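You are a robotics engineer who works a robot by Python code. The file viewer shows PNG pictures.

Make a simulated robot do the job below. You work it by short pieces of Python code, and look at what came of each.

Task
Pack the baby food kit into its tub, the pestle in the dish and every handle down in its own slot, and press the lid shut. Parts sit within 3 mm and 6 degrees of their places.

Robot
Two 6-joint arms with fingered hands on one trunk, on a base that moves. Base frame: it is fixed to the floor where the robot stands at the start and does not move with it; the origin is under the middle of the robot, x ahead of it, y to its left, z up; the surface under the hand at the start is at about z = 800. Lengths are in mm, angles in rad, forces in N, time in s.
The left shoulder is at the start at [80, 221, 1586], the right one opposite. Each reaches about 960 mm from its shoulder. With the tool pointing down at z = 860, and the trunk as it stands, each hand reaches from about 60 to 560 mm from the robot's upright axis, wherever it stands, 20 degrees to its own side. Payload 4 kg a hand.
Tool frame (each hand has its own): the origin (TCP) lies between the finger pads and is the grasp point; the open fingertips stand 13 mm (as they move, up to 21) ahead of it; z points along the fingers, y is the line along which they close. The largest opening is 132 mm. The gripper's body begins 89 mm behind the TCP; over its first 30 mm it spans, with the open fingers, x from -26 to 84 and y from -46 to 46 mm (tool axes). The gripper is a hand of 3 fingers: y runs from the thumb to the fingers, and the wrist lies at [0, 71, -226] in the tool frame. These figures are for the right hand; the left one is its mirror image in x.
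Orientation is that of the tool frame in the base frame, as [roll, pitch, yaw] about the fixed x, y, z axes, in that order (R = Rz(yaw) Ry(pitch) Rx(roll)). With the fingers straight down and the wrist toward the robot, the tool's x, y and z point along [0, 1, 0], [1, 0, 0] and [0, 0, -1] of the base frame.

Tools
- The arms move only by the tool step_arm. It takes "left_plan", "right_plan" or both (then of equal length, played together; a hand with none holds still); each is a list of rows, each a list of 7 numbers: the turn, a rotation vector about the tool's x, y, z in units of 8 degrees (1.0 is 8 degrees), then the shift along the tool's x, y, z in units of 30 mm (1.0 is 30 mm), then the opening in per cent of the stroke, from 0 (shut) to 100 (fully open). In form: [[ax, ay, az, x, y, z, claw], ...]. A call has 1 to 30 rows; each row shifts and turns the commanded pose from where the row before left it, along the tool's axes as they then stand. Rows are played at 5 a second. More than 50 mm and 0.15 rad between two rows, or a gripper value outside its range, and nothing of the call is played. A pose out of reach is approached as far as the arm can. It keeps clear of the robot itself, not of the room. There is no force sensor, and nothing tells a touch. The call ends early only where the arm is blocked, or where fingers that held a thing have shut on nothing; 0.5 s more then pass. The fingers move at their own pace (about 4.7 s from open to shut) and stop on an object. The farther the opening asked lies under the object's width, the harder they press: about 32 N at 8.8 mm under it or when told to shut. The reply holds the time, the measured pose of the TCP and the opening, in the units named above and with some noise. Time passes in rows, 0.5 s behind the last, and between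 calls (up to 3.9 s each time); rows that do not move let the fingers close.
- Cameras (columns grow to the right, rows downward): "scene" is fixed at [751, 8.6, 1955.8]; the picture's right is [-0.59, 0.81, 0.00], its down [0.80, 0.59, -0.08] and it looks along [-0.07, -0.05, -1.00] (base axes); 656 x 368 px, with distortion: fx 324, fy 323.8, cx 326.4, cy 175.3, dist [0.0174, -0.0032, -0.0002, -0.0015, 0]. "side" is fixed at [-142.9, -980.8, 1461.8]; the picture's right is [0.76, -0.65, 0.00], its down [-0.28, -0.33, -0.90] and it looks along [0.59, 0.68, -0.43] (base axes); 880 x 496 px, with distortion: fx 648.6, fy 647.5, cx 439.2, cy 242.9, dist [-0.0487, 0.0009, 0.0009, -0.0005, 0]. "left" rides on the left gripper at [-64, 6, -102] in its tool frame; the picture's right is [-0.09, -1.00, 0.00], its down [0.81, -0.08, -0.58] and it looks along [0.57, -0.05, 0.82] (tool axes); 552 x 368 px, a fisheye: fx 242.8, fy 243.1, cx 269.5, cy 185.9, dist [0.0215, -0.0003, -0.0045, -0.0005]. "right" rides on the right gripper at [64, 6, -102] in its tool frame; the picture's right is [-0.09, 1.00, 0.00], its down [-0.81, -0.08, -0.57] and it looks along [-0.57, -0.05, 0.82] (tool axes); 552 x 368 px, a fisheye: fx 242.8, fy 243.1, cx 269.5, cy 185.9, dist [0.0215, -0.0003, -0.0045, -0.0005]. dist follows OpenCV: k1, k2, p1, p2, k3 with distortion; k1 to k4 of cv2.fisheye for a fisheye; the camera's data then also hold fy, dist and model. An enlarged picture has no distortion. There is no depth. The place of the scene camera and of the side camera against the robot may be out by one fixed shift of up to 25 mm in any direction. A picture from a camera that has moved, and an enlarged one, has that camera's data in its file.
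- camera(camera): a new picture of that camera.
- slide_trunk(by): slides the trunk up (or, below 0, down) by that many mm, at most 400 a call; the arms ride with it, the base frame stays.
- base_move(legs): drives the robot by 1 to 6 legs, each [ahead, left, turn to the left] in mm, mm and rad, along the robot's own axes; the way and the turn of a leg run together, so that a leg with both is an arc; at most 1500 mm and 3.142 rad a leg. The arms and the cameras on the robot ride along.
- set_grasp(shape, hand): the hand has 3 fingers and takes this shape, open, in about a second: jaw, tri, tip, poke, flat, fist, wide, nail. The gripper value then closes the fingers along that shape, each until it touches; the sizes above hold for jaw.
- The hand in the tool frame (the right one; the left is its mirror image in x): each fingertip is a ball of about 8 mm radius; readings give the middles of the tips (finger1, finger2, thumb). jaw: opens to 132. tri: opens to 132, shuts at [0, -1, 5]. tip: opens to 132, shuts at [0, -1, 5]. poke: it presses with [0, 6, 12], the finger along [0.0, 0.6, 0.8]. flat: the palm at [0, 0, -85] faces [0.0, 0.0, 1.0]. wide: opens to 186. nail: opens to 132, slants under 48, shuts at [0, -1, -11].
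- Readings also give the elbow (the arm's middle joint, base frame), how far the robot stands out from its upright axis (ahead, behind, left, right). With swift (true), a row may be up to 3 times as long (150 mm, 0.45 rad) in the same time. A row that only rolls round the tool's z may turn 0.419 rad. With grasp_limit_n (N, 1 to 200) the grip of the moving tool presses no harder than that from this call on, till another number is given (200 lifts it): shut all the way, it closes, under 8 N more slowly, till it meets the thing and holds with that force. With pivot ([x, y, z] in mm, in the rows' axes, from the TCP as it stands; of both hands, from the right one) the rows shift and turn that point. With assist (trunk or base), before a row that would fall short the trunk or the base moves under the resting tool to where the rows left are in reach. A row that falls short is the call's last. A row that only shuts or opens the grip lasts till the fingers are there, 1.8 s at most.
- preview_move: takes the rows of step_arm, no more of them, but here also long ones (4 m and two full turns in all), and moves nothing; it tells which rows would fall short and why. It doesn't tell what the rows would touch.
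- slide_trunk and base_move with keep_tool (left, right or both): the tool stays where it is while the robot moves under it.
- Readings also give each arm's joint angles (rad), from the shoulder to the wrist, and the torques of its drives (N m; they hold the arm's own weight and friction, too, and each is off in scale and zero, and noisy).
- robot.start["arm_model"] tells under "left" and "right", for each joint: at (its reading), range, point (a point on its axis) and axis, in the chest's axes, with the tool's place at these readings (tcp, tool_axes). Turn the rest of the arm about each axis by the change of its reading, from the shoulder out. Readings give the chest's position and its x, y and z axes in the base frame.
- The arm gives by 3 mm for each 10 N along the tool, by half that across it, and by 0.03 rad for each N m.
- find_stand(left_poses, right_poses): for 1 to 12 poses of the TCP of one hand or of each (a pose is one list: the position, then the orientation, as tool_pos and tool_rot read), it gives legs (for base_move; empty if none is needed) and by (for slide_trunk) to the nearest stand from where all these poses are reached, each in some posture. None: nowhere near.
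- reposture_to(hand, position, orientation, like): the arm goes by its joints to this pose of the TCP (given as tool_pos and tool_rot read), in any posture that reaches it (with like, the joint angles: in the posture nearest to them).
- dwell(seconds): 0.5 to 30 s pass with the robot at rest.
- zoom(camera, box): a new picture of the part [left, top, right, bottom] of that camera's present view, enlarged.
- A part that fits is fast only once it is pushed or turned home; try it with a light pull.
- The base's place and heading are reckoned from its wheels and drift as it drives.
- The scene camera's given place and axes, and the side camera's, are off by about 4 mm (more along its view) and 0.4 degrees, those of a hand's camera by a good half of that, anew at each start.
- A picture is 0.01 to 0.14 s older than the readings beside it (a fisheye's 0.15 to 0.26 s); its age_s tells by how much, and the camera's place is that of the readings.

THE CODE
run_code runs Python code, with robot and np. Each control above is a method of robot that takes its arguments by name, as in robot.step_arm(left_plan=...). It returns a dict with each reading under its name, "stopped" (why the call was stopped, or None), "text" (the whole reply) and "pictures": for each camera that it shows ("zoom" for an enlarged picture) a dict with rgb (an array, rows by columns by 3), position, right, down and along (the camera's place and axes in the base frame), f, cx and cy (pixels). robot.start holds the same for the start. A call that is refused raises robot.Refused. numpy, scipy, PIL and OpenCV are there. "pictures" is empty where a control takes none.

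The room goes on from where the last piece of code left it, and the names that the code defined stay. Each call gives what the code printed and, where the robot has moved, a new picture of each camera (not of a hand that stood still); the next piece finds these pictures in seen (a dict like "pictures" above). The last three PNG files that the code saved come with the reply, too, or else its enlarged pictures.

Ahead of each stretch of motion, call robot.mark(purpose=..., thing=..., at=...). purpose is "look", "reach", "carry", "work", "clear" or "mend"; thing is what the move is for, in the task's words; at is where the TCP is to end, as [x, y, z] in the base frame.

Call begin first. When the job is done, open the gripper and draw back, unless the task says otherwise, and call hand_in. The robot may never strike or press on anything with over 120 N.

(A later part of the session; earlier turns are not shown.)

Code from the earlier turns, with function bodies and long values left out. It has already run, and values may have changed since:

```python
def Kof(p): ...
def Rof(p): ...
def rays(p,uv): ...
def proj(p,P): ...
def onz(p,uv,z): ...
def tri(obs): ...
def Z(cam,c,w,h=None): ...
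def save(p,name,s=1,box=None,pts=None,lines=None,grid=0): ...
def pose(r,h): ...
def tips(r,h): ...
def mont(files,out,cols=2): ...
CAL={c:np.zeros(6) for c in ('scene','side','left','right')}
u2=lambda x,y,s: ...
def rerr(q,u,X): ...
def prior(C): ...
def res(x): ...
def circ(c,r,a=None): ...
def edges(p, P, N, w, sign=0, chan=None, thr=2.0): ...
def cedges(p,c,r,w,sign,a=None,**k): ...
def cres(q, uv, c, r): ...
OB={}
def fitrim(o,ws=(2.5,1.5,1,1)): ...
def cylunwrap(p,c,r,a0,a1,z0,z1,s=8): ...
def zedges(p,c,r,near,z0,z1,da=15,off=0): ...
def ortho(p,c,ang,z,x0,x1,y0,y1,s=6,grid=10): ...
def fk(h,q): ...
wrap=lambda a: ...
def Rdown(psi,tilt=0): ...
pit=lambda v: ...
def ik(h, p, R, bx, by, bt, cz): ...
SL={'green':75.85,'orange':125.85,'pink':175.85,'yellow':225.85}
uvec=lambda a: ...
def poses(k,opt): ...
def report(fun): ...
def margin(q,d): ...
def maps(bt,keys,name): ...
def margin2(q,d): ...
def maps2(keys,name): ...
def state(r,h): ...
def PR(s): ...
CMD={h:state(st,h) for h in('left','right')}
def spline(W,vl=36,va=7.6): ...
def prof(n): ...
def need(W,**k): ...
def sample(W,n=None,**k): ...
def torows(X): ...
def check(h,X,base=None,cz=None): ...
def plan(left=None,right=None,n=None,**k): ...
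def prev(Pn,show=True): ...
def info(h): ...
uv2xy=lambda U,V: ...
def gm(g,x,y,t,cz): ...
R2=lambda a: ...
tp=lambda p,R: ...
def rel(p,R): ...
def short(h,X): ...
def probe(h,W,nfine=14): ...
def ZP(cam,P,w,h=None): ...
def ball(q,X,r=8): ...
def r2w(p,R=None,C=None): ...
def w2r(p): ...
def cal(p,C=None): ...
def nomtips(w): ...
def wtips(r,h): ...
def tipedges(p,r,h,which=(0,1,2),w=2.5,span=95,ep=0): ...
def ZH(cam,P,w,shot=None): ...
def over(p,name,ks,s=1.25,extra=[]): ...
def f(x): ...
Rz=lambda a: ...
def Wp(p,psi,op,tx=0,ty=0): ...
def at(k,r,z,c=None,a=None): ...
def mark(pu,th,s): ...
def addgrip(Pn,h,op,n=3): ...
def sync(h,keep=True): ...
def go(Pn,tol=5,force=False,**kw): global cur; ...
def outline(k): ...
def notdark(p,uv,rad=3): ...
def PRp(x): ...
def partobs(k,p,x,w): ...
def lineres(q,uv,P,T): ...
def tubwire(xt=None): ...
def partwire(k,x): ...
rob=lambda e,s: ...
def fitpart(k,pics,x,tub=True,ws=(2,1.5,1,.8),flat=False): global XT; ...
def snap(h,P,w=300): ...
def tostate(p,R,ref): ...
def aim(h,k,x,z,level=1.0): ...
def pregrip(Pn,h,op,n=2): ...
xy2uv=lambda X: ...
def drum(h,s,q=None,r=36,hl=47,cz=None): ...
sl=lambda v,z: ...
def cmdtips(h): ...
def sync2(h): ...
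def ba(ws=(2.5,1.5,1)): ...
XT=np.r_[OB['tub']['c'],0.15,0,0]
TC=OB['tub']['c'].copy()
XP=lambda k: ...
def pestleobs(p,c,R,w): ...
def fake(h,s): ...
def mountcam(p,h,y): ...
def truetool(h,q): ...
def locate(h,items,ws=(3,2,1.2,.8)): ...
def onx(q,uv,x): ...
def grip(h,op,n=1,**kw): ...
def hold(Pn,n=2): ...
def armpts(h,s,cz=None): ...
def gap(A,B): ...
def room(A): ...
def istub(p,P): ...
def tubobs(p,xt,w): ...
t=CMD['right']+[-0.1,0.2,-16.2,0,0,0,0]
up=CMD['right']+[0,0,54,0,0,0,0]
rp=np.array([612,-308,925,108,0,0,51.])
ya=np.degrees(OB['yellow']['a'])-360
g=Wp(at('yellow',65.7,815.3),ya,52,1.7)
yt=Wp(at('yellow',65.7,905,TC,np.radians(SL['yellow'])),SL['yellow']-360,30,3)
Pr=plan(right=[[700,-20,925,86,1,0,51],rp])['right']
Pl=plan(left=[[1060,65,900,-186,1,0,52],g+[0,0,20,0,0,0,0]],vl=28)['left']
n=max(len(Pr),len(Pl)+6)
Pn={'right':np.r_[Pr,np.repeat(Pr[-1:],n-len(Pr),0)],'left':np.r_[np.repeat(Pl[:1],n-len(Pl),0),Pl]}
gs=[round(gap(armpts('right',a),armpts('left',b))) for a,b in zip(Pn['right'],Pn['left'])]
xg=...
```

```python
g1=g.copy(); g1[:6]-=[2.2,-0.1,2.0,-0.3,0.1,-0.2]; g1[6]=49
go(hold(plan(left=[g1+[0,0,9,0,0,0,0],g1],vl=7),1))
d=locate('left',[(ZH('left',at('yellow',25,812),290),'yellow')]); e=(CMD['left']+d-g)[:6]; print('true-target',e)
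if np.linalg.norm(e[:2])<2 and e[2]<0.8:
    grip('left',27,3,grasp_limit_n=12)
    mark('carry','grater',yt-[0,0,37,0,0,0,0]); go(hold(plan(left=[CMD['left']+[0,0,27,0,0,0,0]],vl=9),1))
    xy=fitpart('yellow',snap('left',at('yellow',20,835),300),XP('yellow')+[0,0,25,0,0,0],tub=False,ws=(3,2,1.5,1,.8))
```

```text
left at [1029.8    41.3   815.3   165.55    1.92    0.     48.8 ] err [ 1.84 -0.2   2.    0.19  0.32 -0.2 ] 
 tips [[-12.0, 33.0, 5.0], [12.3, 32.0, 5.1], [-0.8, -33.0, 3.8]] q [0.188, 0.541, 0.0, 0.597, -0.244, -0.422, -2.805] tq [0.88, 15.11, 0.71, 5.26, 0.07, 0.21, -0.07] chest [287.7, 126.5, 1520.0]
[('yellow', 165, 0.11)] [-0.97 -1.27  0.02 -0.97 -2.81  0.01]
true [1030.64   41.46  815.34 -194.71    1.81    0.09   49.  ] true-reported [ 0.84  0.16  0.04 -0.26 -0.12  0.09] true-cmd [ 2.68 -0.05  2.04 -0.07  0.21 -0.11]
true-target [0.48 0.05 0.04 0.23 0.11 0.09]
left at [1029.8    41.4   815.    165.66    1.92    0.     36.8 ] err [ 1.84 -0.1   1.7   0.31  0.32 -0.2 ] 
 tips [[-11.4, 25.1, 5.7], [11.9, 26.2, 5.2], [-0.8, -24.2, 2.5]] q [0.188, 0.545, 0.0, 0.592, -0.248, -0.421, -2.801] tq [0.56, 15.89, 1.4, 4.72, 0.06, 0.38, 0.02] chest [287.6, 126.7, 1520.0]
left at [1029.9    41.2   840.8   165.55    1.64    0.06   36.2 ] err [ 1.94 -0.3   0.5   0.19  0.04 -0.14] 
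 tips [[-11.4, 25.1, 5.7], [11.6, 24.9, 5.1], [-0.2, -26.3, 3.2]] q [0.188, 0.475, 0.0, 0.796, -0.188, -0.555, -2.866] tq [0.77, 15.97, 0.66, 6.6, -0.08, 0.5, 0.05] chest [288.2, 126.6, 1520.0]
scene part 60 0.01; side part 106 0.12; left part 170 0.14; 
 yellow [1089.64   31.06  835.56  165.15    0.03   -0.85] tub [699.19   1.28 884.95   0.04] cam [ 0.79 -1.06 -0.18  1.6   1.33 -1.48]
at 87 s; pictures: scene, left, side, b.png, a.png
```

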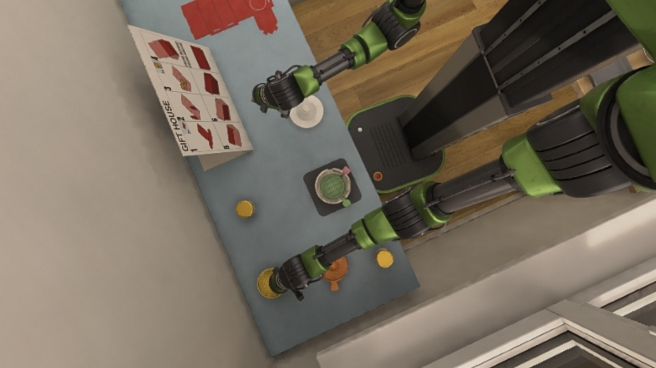

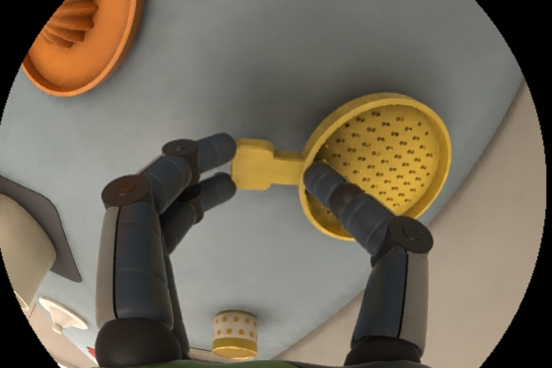

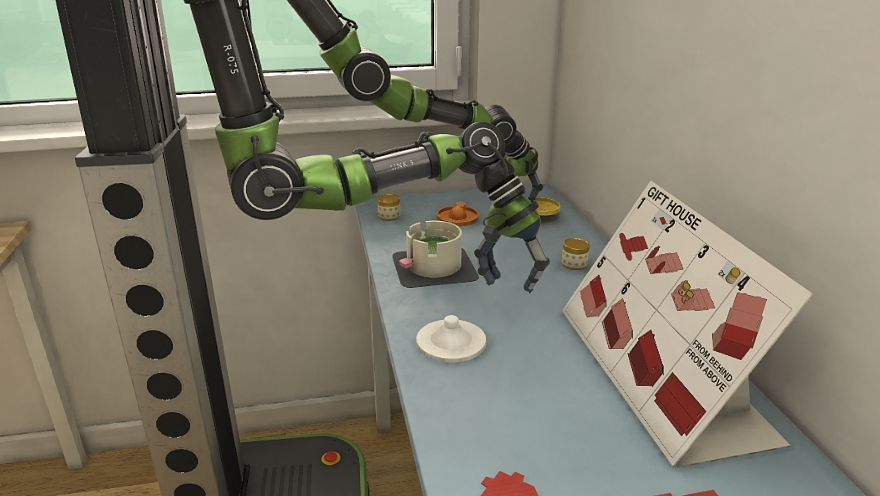

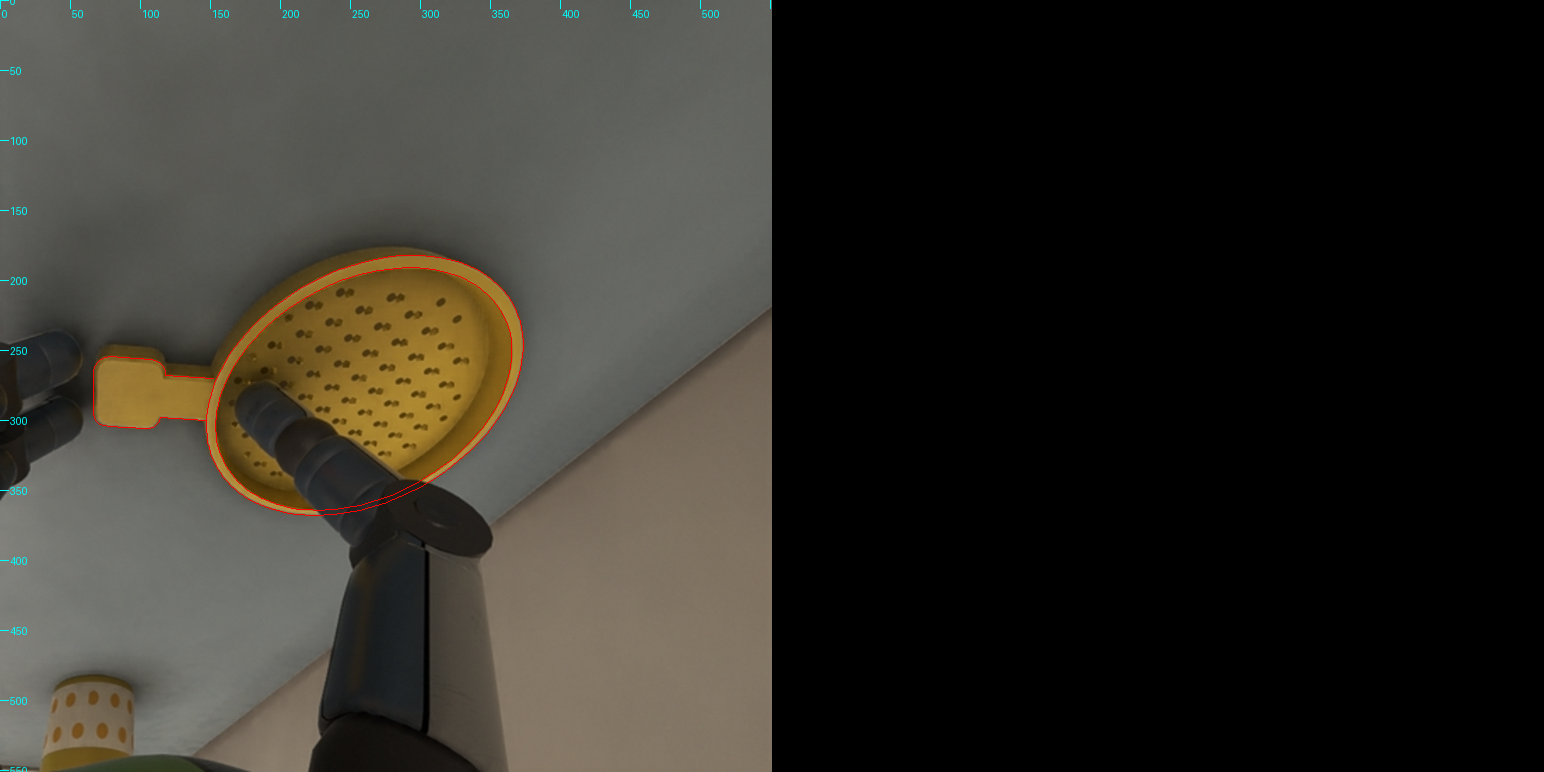

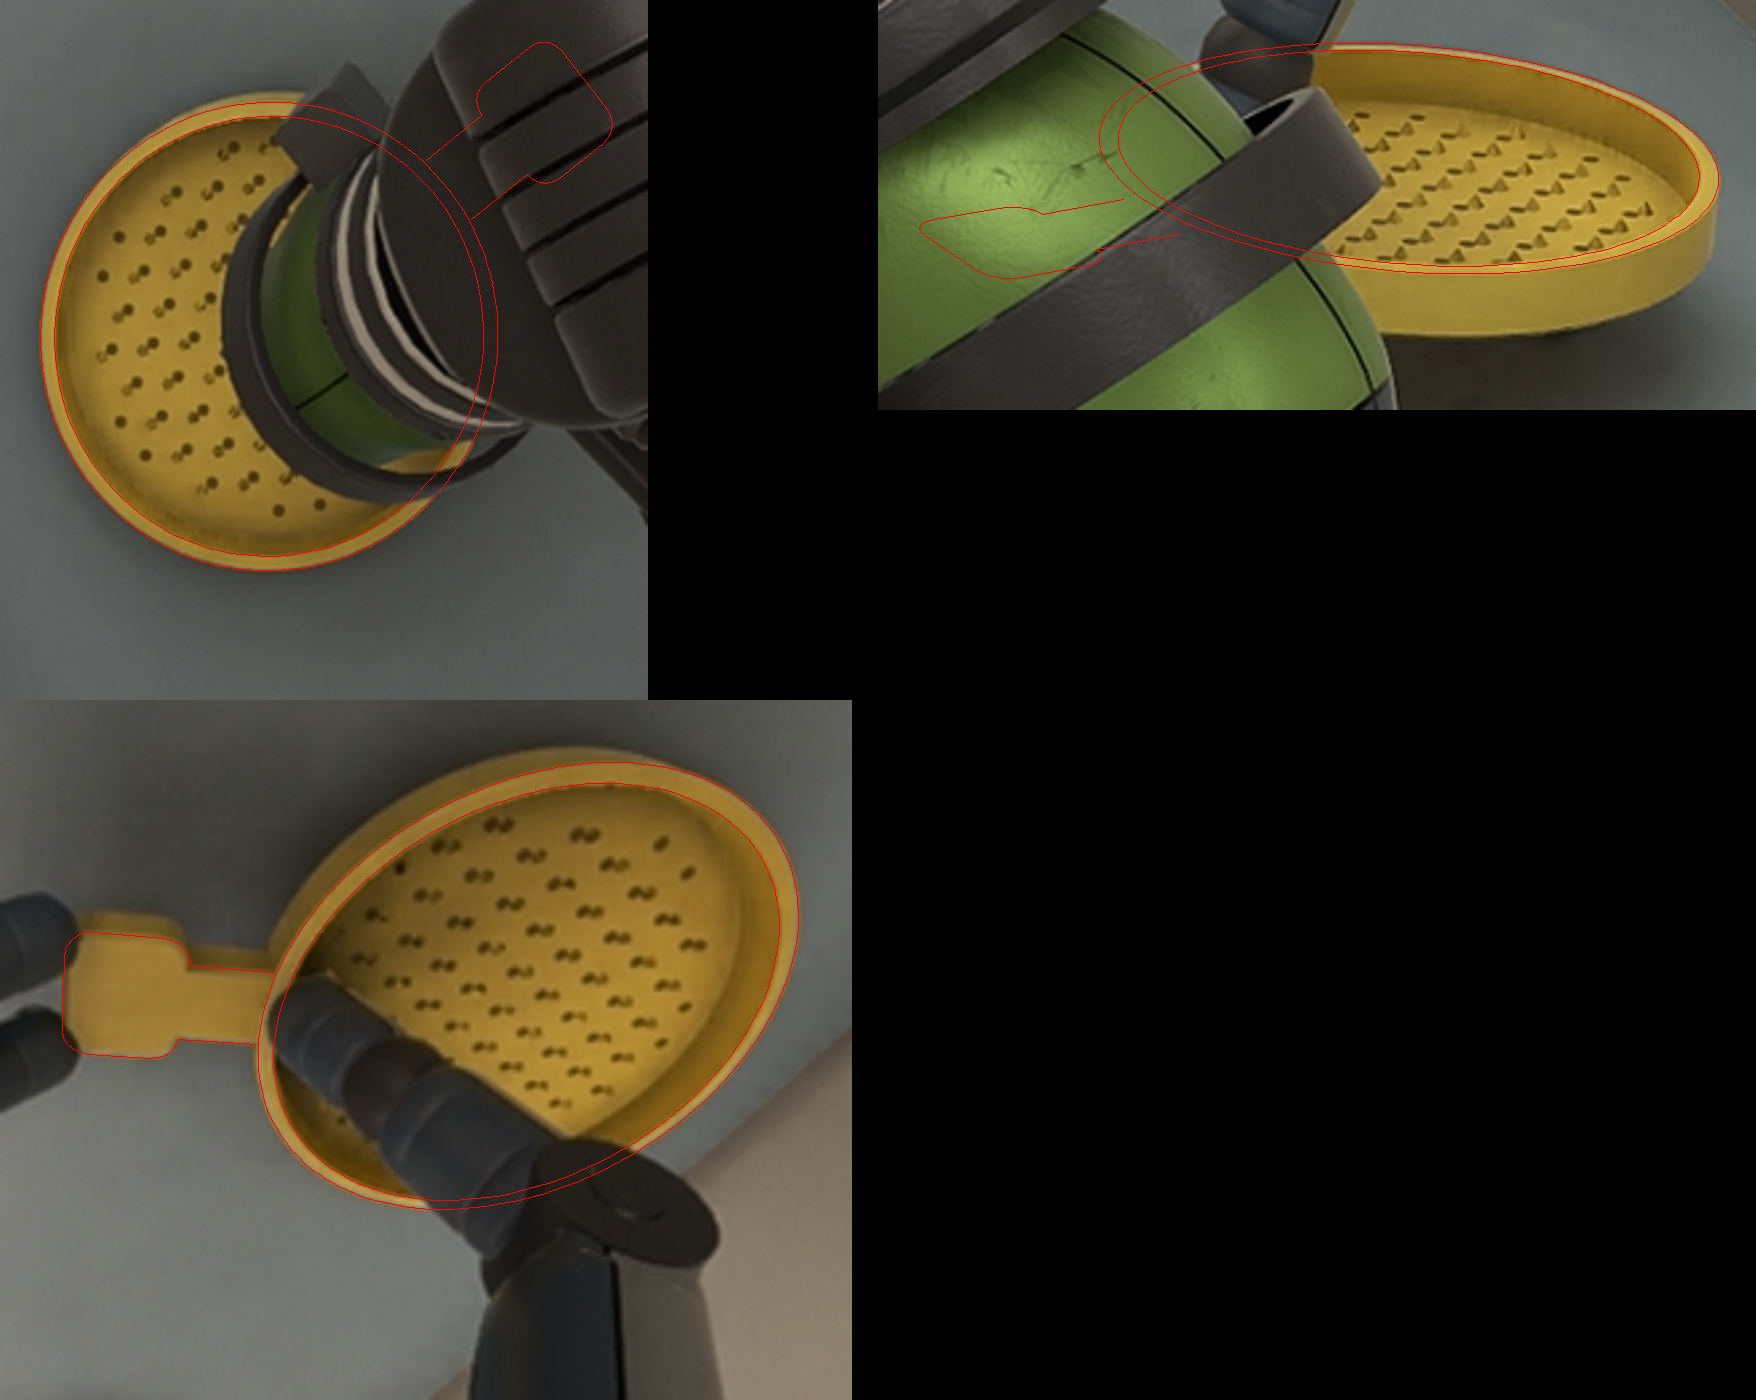

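```python
def aim(h,k,x,z,level=1.0,off=(0,0,0)):
    c,R=PRp(x); c1,R1=PRp([XT[0],XT[1],z,SL[k]+XT[3],x[4]*(1-level),x[5]*(1-level)]); dR=R1@R.T
    Rb=Rz(CAL['base'][2]/1000); p,Rt=r2w(*PR(CMD[h])); p=p+off
    return tostate(w2r(np.array(c1)+dR@(p-c)-off),Rb.T@dR@Rt,CMD[h])
yt=aim('left','yellow',xy,905,0.8,off=(2.2,0,0.5)); print(yt)
Pn=plan(left=[[950,30,905,-183,2,0,27],[800,-5,922,-160,2,0,27],yt],vl=30,va=6); prev(Pn)
print([round(gap(armpts('right',CMD['right']),armpts('left',b))) for b in Pn['left']])
go(hold(Pn,2))
xy=fitpart('yellow',snap('left',TC+[-14,-14,15],320),[XT[0],XT[1],905,SL['yellow'],0,0],ws=(3,2,1.5,1,.8))
```

```text
[ 654.55  -47.34  908.97 -133.83    2.28    0.19   27.  ]
left 16 rows
 min [ -0.65  -0.01   0.     0.81  -0.74  -1.95  -2.89 531.48] 
 max [  0.19   0.47   0.     1.7   -0.17  -0.57  -1.26 688.63] 
 step [ 0.08  0.07  0.    0.17  0.07  0.11  0.13 26.05]
every row is in reach
left fingertips at the last pose, as now bent (base frame): [[629.0, -58.0, 902.0], [647.0, -74.0, 902.0], [674.0, -29.0, 906.0]]
[308, 307, 306, 302, 294, 271, 247, 221, 193, 167, 141, 116, 92, 70, 51, 37, 30]
left at [ 656.4   -47.3   909.7  -133.94    2.27    0.4    36.4 ] err [ 1.85  0.04  0.73 -0.11 -0.01  0.21] 
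 tips [[-11.4, 25.1, 5.7], [11.6, 24.9, 5.1], [-0.2, -26.3, 3.2]] q [-0.654, 0.023, 0.0, 1.621, -0.698, -1.937, -1.25] tq [1.77, 8.73, 1.07, 6.72, -0.41, -0.11, -0.08] chest [285.9, 127.5, 1518.8]
scene part 144 0.13; scene tub 181 0.12; side part 118 0.18; side tub 120 0.09; left part 181 0.16; left tub 60 0.18; 
 yellow [699.69   1.01 904.85 225.57   0.38  -0.25] tub [699.23   1.39 884.91   0.11] cam [-0.05 -1.63 -1.19  2.69  0.95 -2.14]
 rel to slot axes: centre [-0.05  0.59 19.94] neck [57.    0.21  8.58] dyaw -0.46
at 91 s; pictures: scene, left, side, a.png
```

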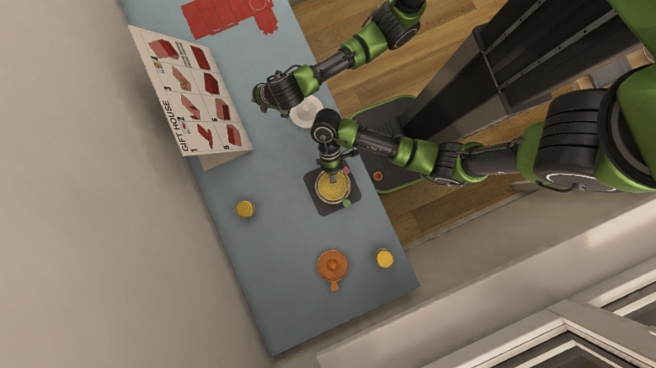

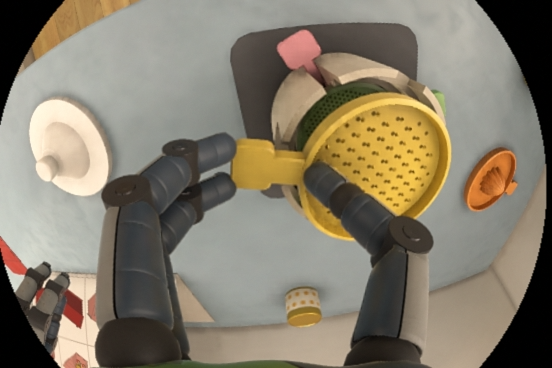

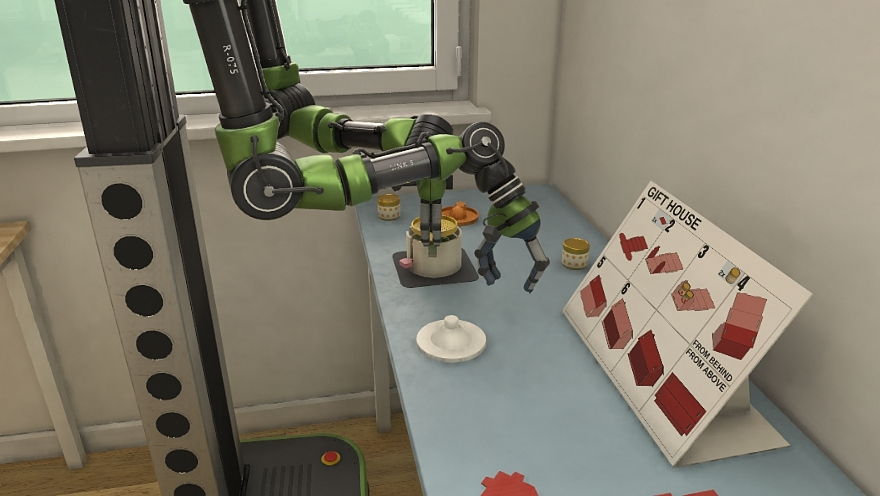

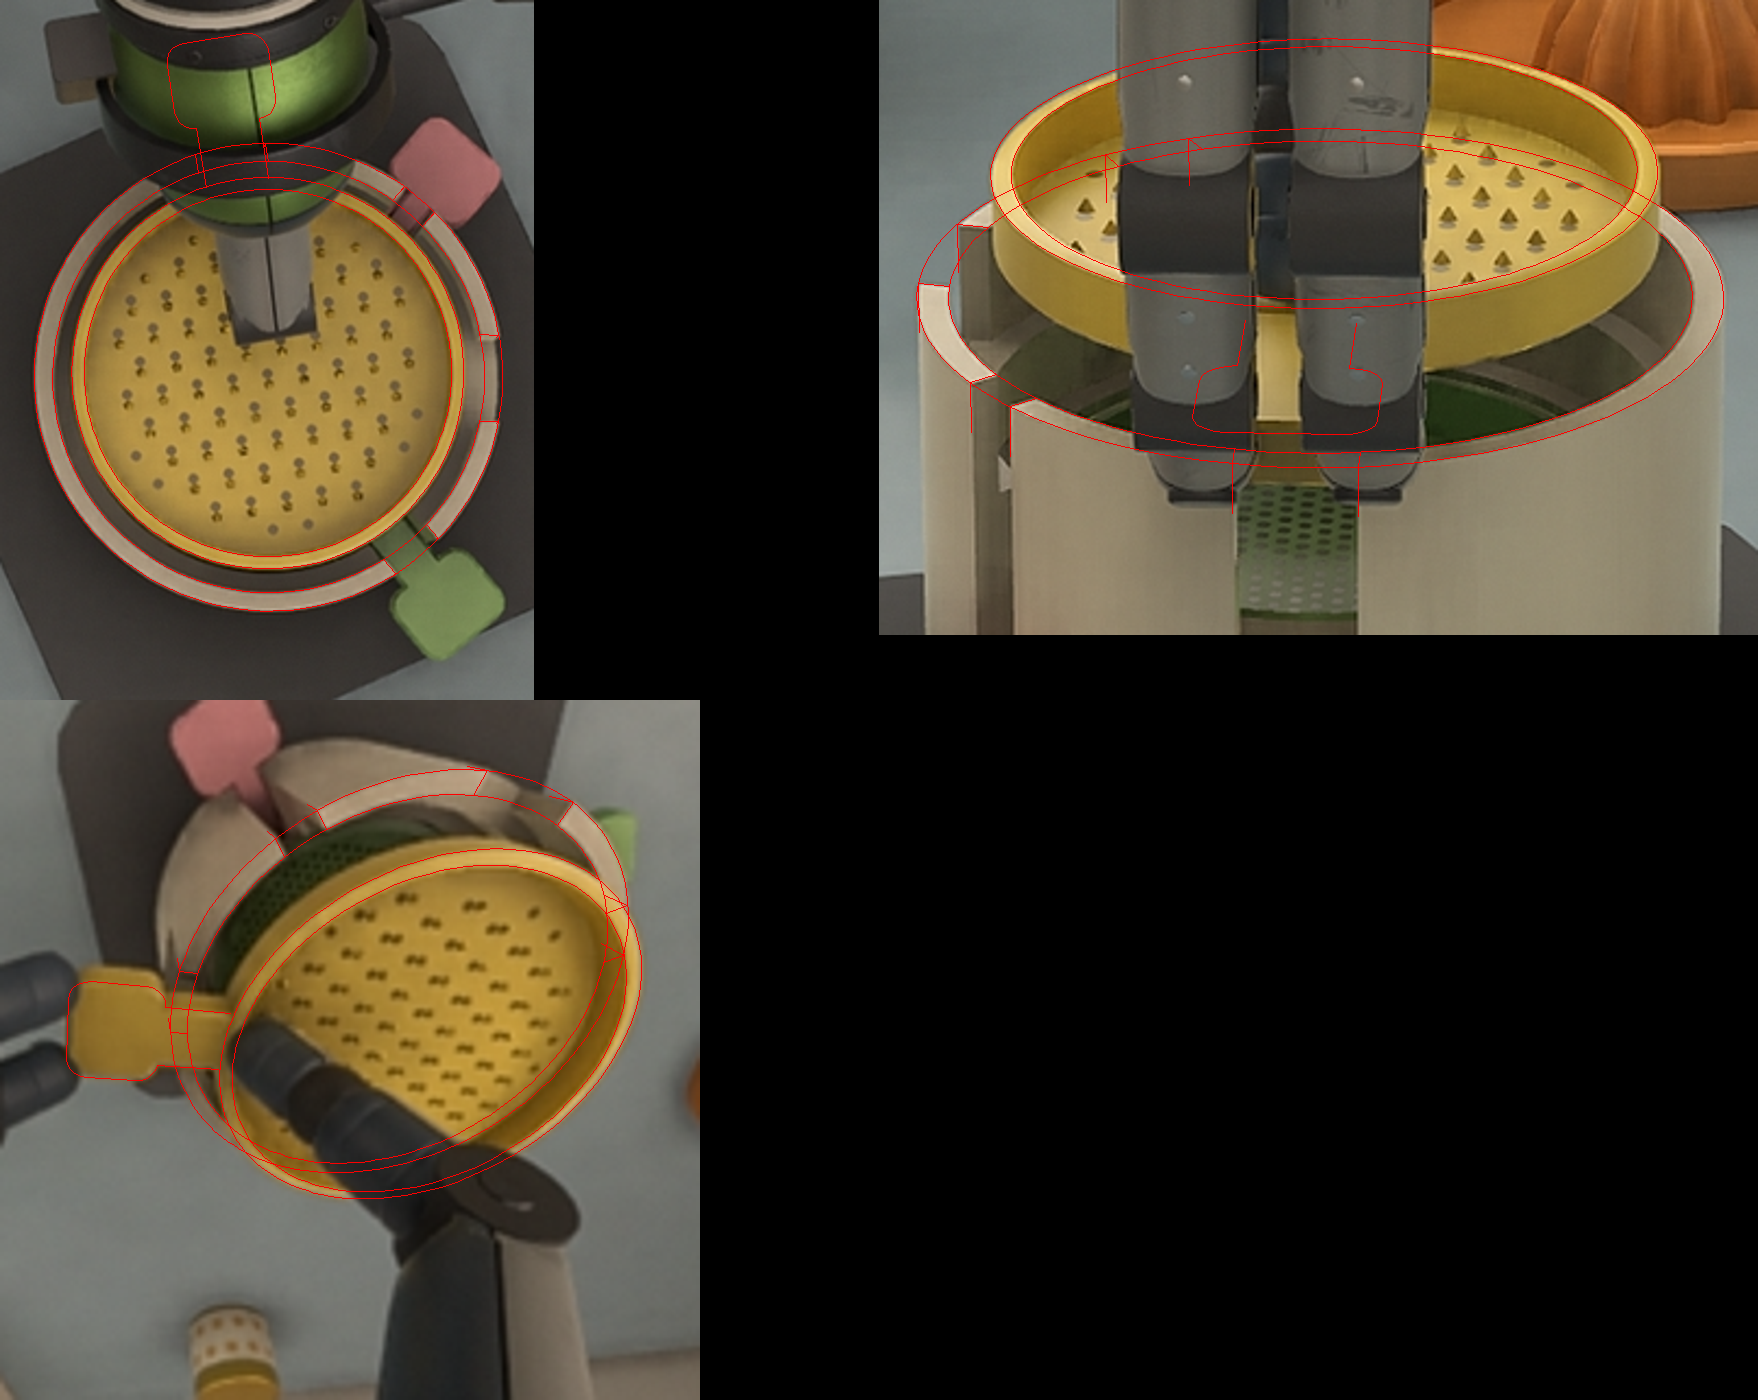

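```python
xy[5]-=0.4
t=aim('left','yellow',xy,XT[2]+14.5,0.8); print(t-CMD['left'])
go(hold(plan(left=[t],vl=5),1))
xy=fitpart('yellow',snap('left',TC+[-14,-14,12],300),[XT[0],XT[1],XT[2]+14.5,SL['yellow'],0,0])
```

```text
[-0.09 -0.05 -6.04  0.45  0.52 -0.3   0.  ]
left at [ 656.6   -47.4   903.3  -133.32    3.01   -0.23   36.4 ] err [ 2.14 -0.02  0.37  0.05  0.21 -0.12] 
 tips [[-11.4, 25.1, 5.7], [11.6, 24.9, 5.1], [-0.2, -26.3, 3.2]] q [-0.658, 0.033, 0.0, 1.588, -0.698, -1.939, -1.23] tq [1.13, 8.36, 1.07, 5.84, -0.44, -0.06, 0.06] chest [285.8, 127.5, 1518.8]
scene part 143 0.14; scene tub 185 0.14; side part 110 0.19; side tub 122 0.09; left part 180 0.13; left tub 79 0.13; 
 yellow [698.54   1.   899.39 226.33  -0.11   0.41] tub [699.23   1.37 884.9    0.08] cam [ 1.02 -1.63  0.71  2.77  1.05 -2.5 ]
 rel to slot axes: centre [ 0.74 -0.24 14.49] neck [57.66  0.06  2.49] dyaw 0.33
at 92 s; pictures: scene, left, side, a.png
```

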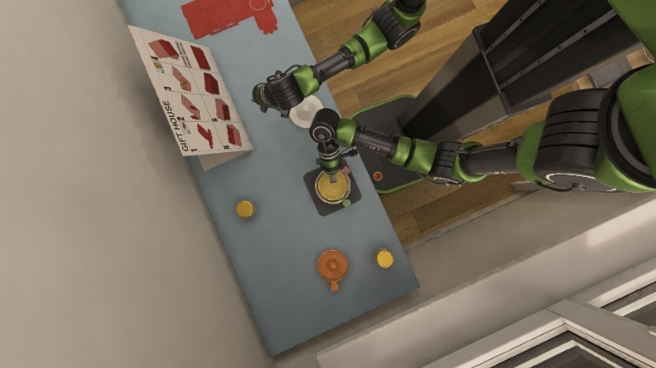

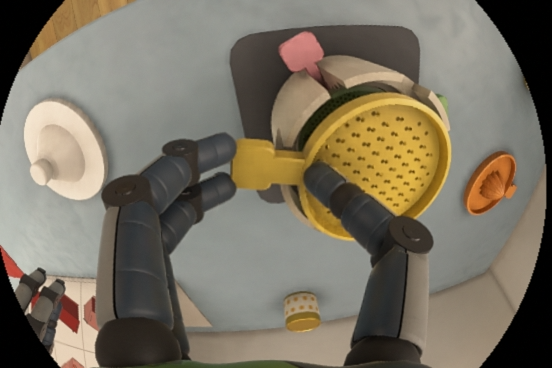

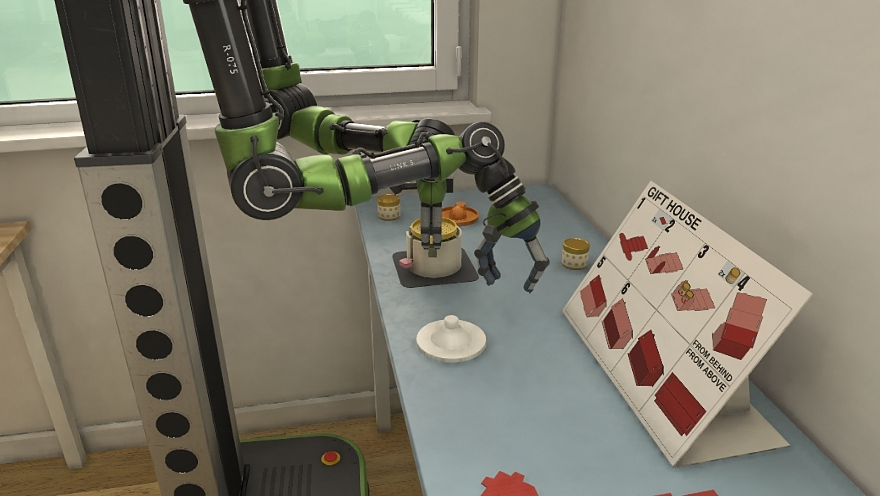

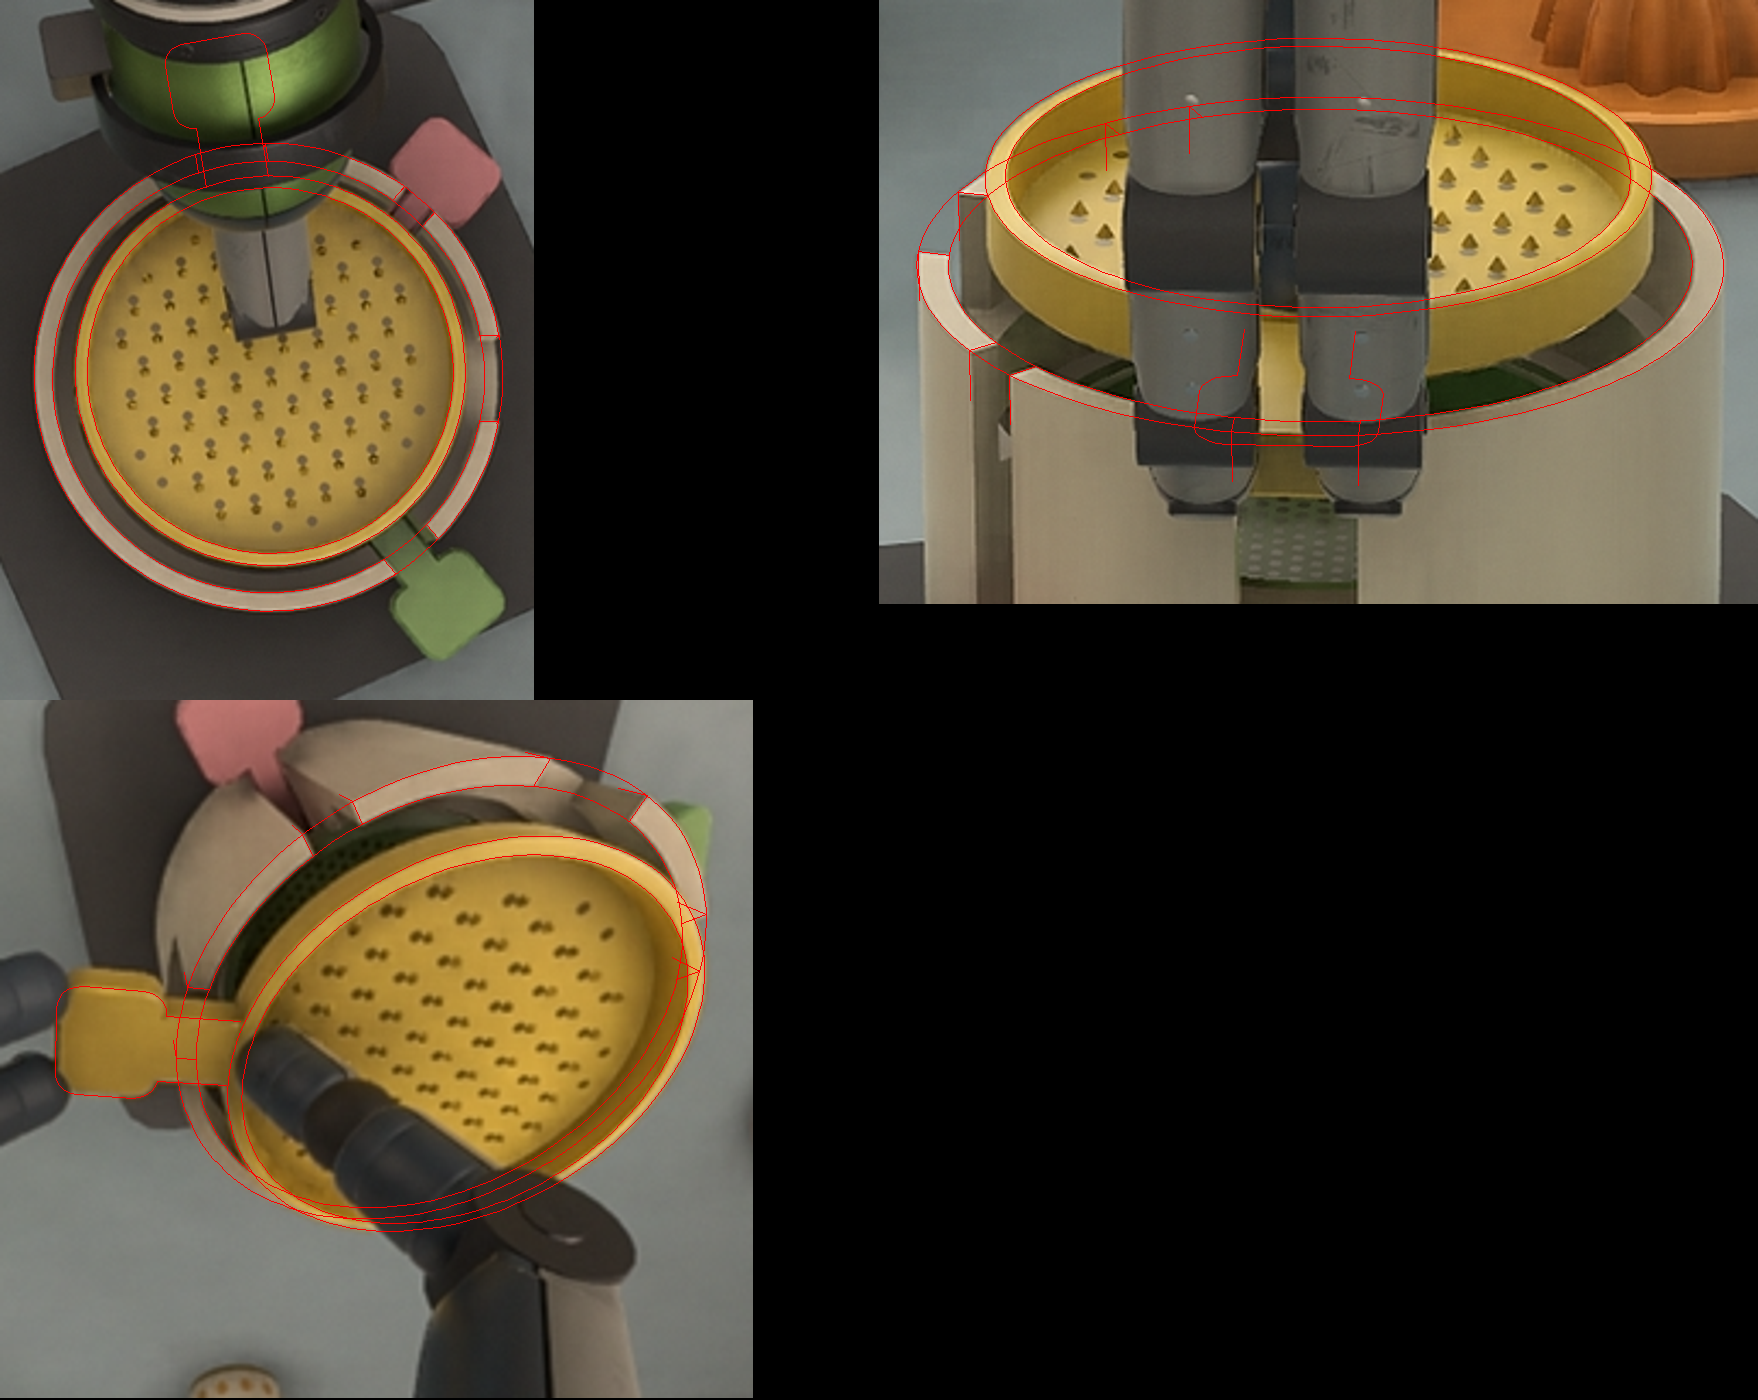

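```python
t=aim('left','yellow',xy,880.5,0.0); t[3]=(t[3]+CMD['left'][3])/2
go(hold(plan(left=[t],vl=6),1))
xy=fitpart('yellow',snap('left',TC+[-14,-14,-3],320),[XT[0],XT[1],880.5,SL['yellow'],0,0])
```

```text
left at [ 656.9   -47.7   883.3  -133.32    3.01   -0.23   36.4 ] err [ 2.01 -0.95 -0.73  0.22  0.21 -0.12] 
 tips [[-11.4, 25.1, 5.7], [11.6, 24.9, 5.1], [-0.2, -26.3, 3.2]] q [-0.654, 0.037, 0.0, 1.525, -0.686, -1.892, -1.194] tq [0.82, 8.86, 0.86, 5.94, -0.32, -0.11, 0.03] chest [285.8, 127.5, 1518.8]
scene part 156 0.03; scene tub 193 0.14; side part 81 0.31; side tub 186 0.09; left part 176 0.12; left tub 194 0.17; 
 yellow [699.67   1.96 880.31 226.59  -0.86   0.58] tub [699.1    1.21 884.91   0.02] cam [ 0.25 -1.14 -3.15 -0.1   3.98 -1.64]
 rel to slot axes: centre [-0.94 -0.11 -4.6 ] neck [ 55.94   0.36 -16.78] dyaw 0.65
at 94 s; pictures: scene, left, side, a.png
```

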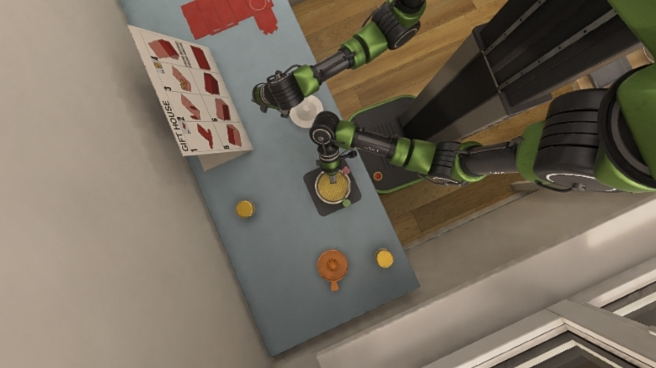

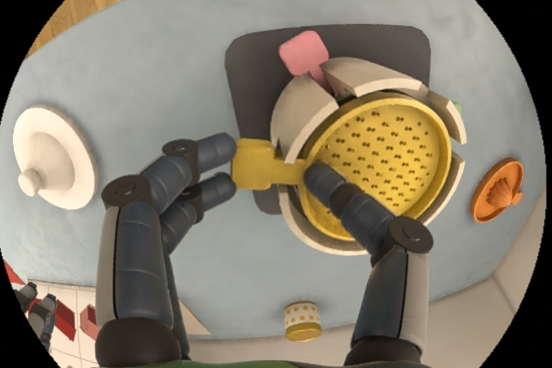

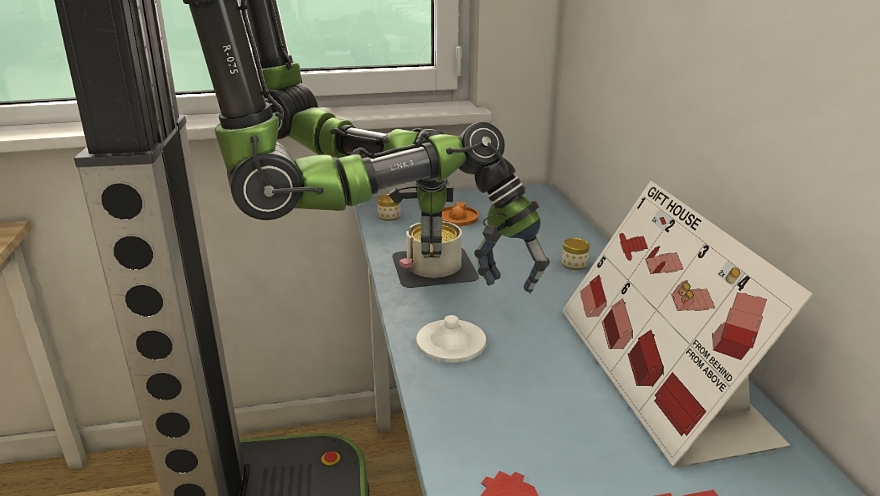

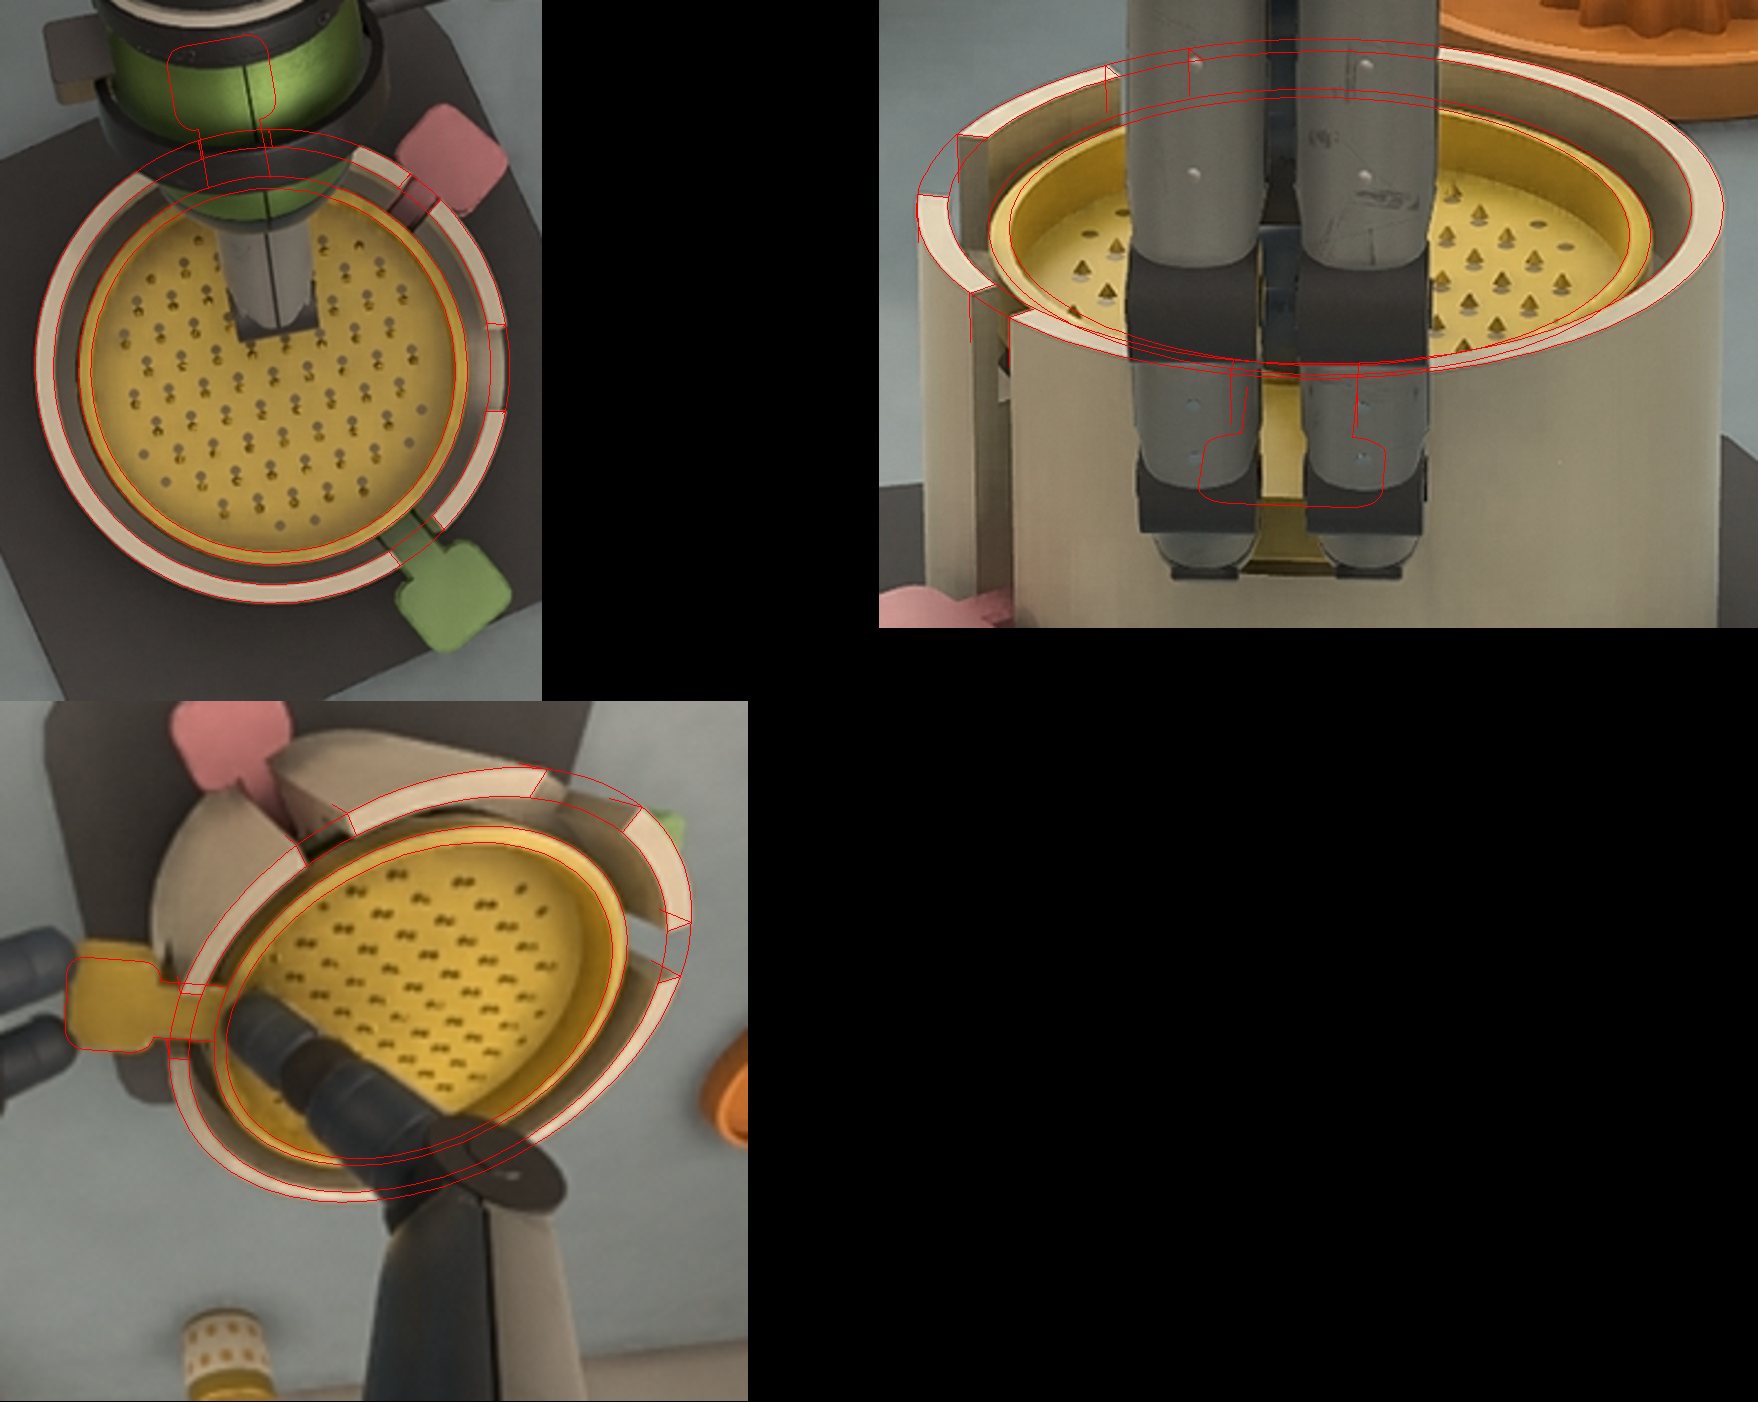

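```python
t=aim('left','yellow',xy,xy[2]-0.7,0.0); t=CMD['left']+(t-CMD['left'])*0.75
go(hold(plan(left=[t,t-[0,0,5.5,0,0,0,0]],vl=2.5),1))
xy=fitpart('yellow',snap('left',TC+[-14,-14,-8],320),[XT[0],XT[1],874.3,SL['yellow'],0,0])
if abs(xy[2]-874.3)<1.3 and np.abs(xy[4:]).max()<1.5:
    go(hold(plan(left=[CMD['left']-[0,0,xy[2]-864.8,0,0,0,0]],vl=5),1))
    xy=fitpart('yellow',snap('left',TC+[-14,-14,-15],330),[XT[0],XT[1],865,SL['yellow'],0,0])
```

```text
left at [ 654.3   -46.6   876.6  -133.84    2.96   -0.23   36.4 ] err [ 0.25  0.29 -1.41  0.19  0.16 -0.12] 
 tips [[-11.4, 25.1, 5.7], [11.6, 24.9, 5.1], [-0.2, -26.3, 3.2]] q [-0.658, 0.037, 0.0, 1.51, -0.682, -1.874, -1.187] tq [1.36, 8.83, 1.31, 5.7, -0.39, -0.07, 0.04] chest [285.8, 127.5, 1518.8]
scene part 155 0.14; scene tub 193 0.14; side part 72 0.27; side tub 186 0.09; left part 161 0.17; left tub 192 0.16; 
 yellow [699.19   1.55 873.88 225.79  -0.29   0.21] tub [699.2    1.27 884.87   0.04] cam [ 0.36 -1.52 -0.44 -0.09  0.4  -1.83]
 rel to slot axes: centre [ -0.19  -0.21 -10.99] neck [ 56.76  -0.43 -22.8 ] dyaw -0.17
left at [ 655.9   -47.2   868.3  -133.84    2.96   -0.29   36.4 ] err [ 1.85 -0.31 -0.63  0.19  0.16 -0.18] 
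 tips [[-11.4, 25.1, 5.7], [11.6, 24.9, 5.1], [-0.2, -26.3, 3.2]] q [-0.656, 0.04, 0.0, 1.478, -0.679, -1.855, -1.171] tq [1.16, 8.63, 0.75, 5.3, -0.33, -0.15, 0.06] chest [285.8, 127.4, 1518.9]
scene part 141 0.14; scene tub 191 0.14; side part 72 0.28; side tub 179 0.09; left part 139 0.32; left tub 190 0.01; 
 yellow [699.16   1.58 864.48 227.73   0.17   2.34] tub [699.23   1.32 884.9    0.1 ] cam [-0.49 -1.38 -1.35  0.12  0.76 -2.56]
 rel to slot axes: centre [ -0.14  -0.23 -20.42] neck [ 56.31   1.49 -34.34] dyaw 1.71
at 96 s; pictures: scene, left, side, a.png
```

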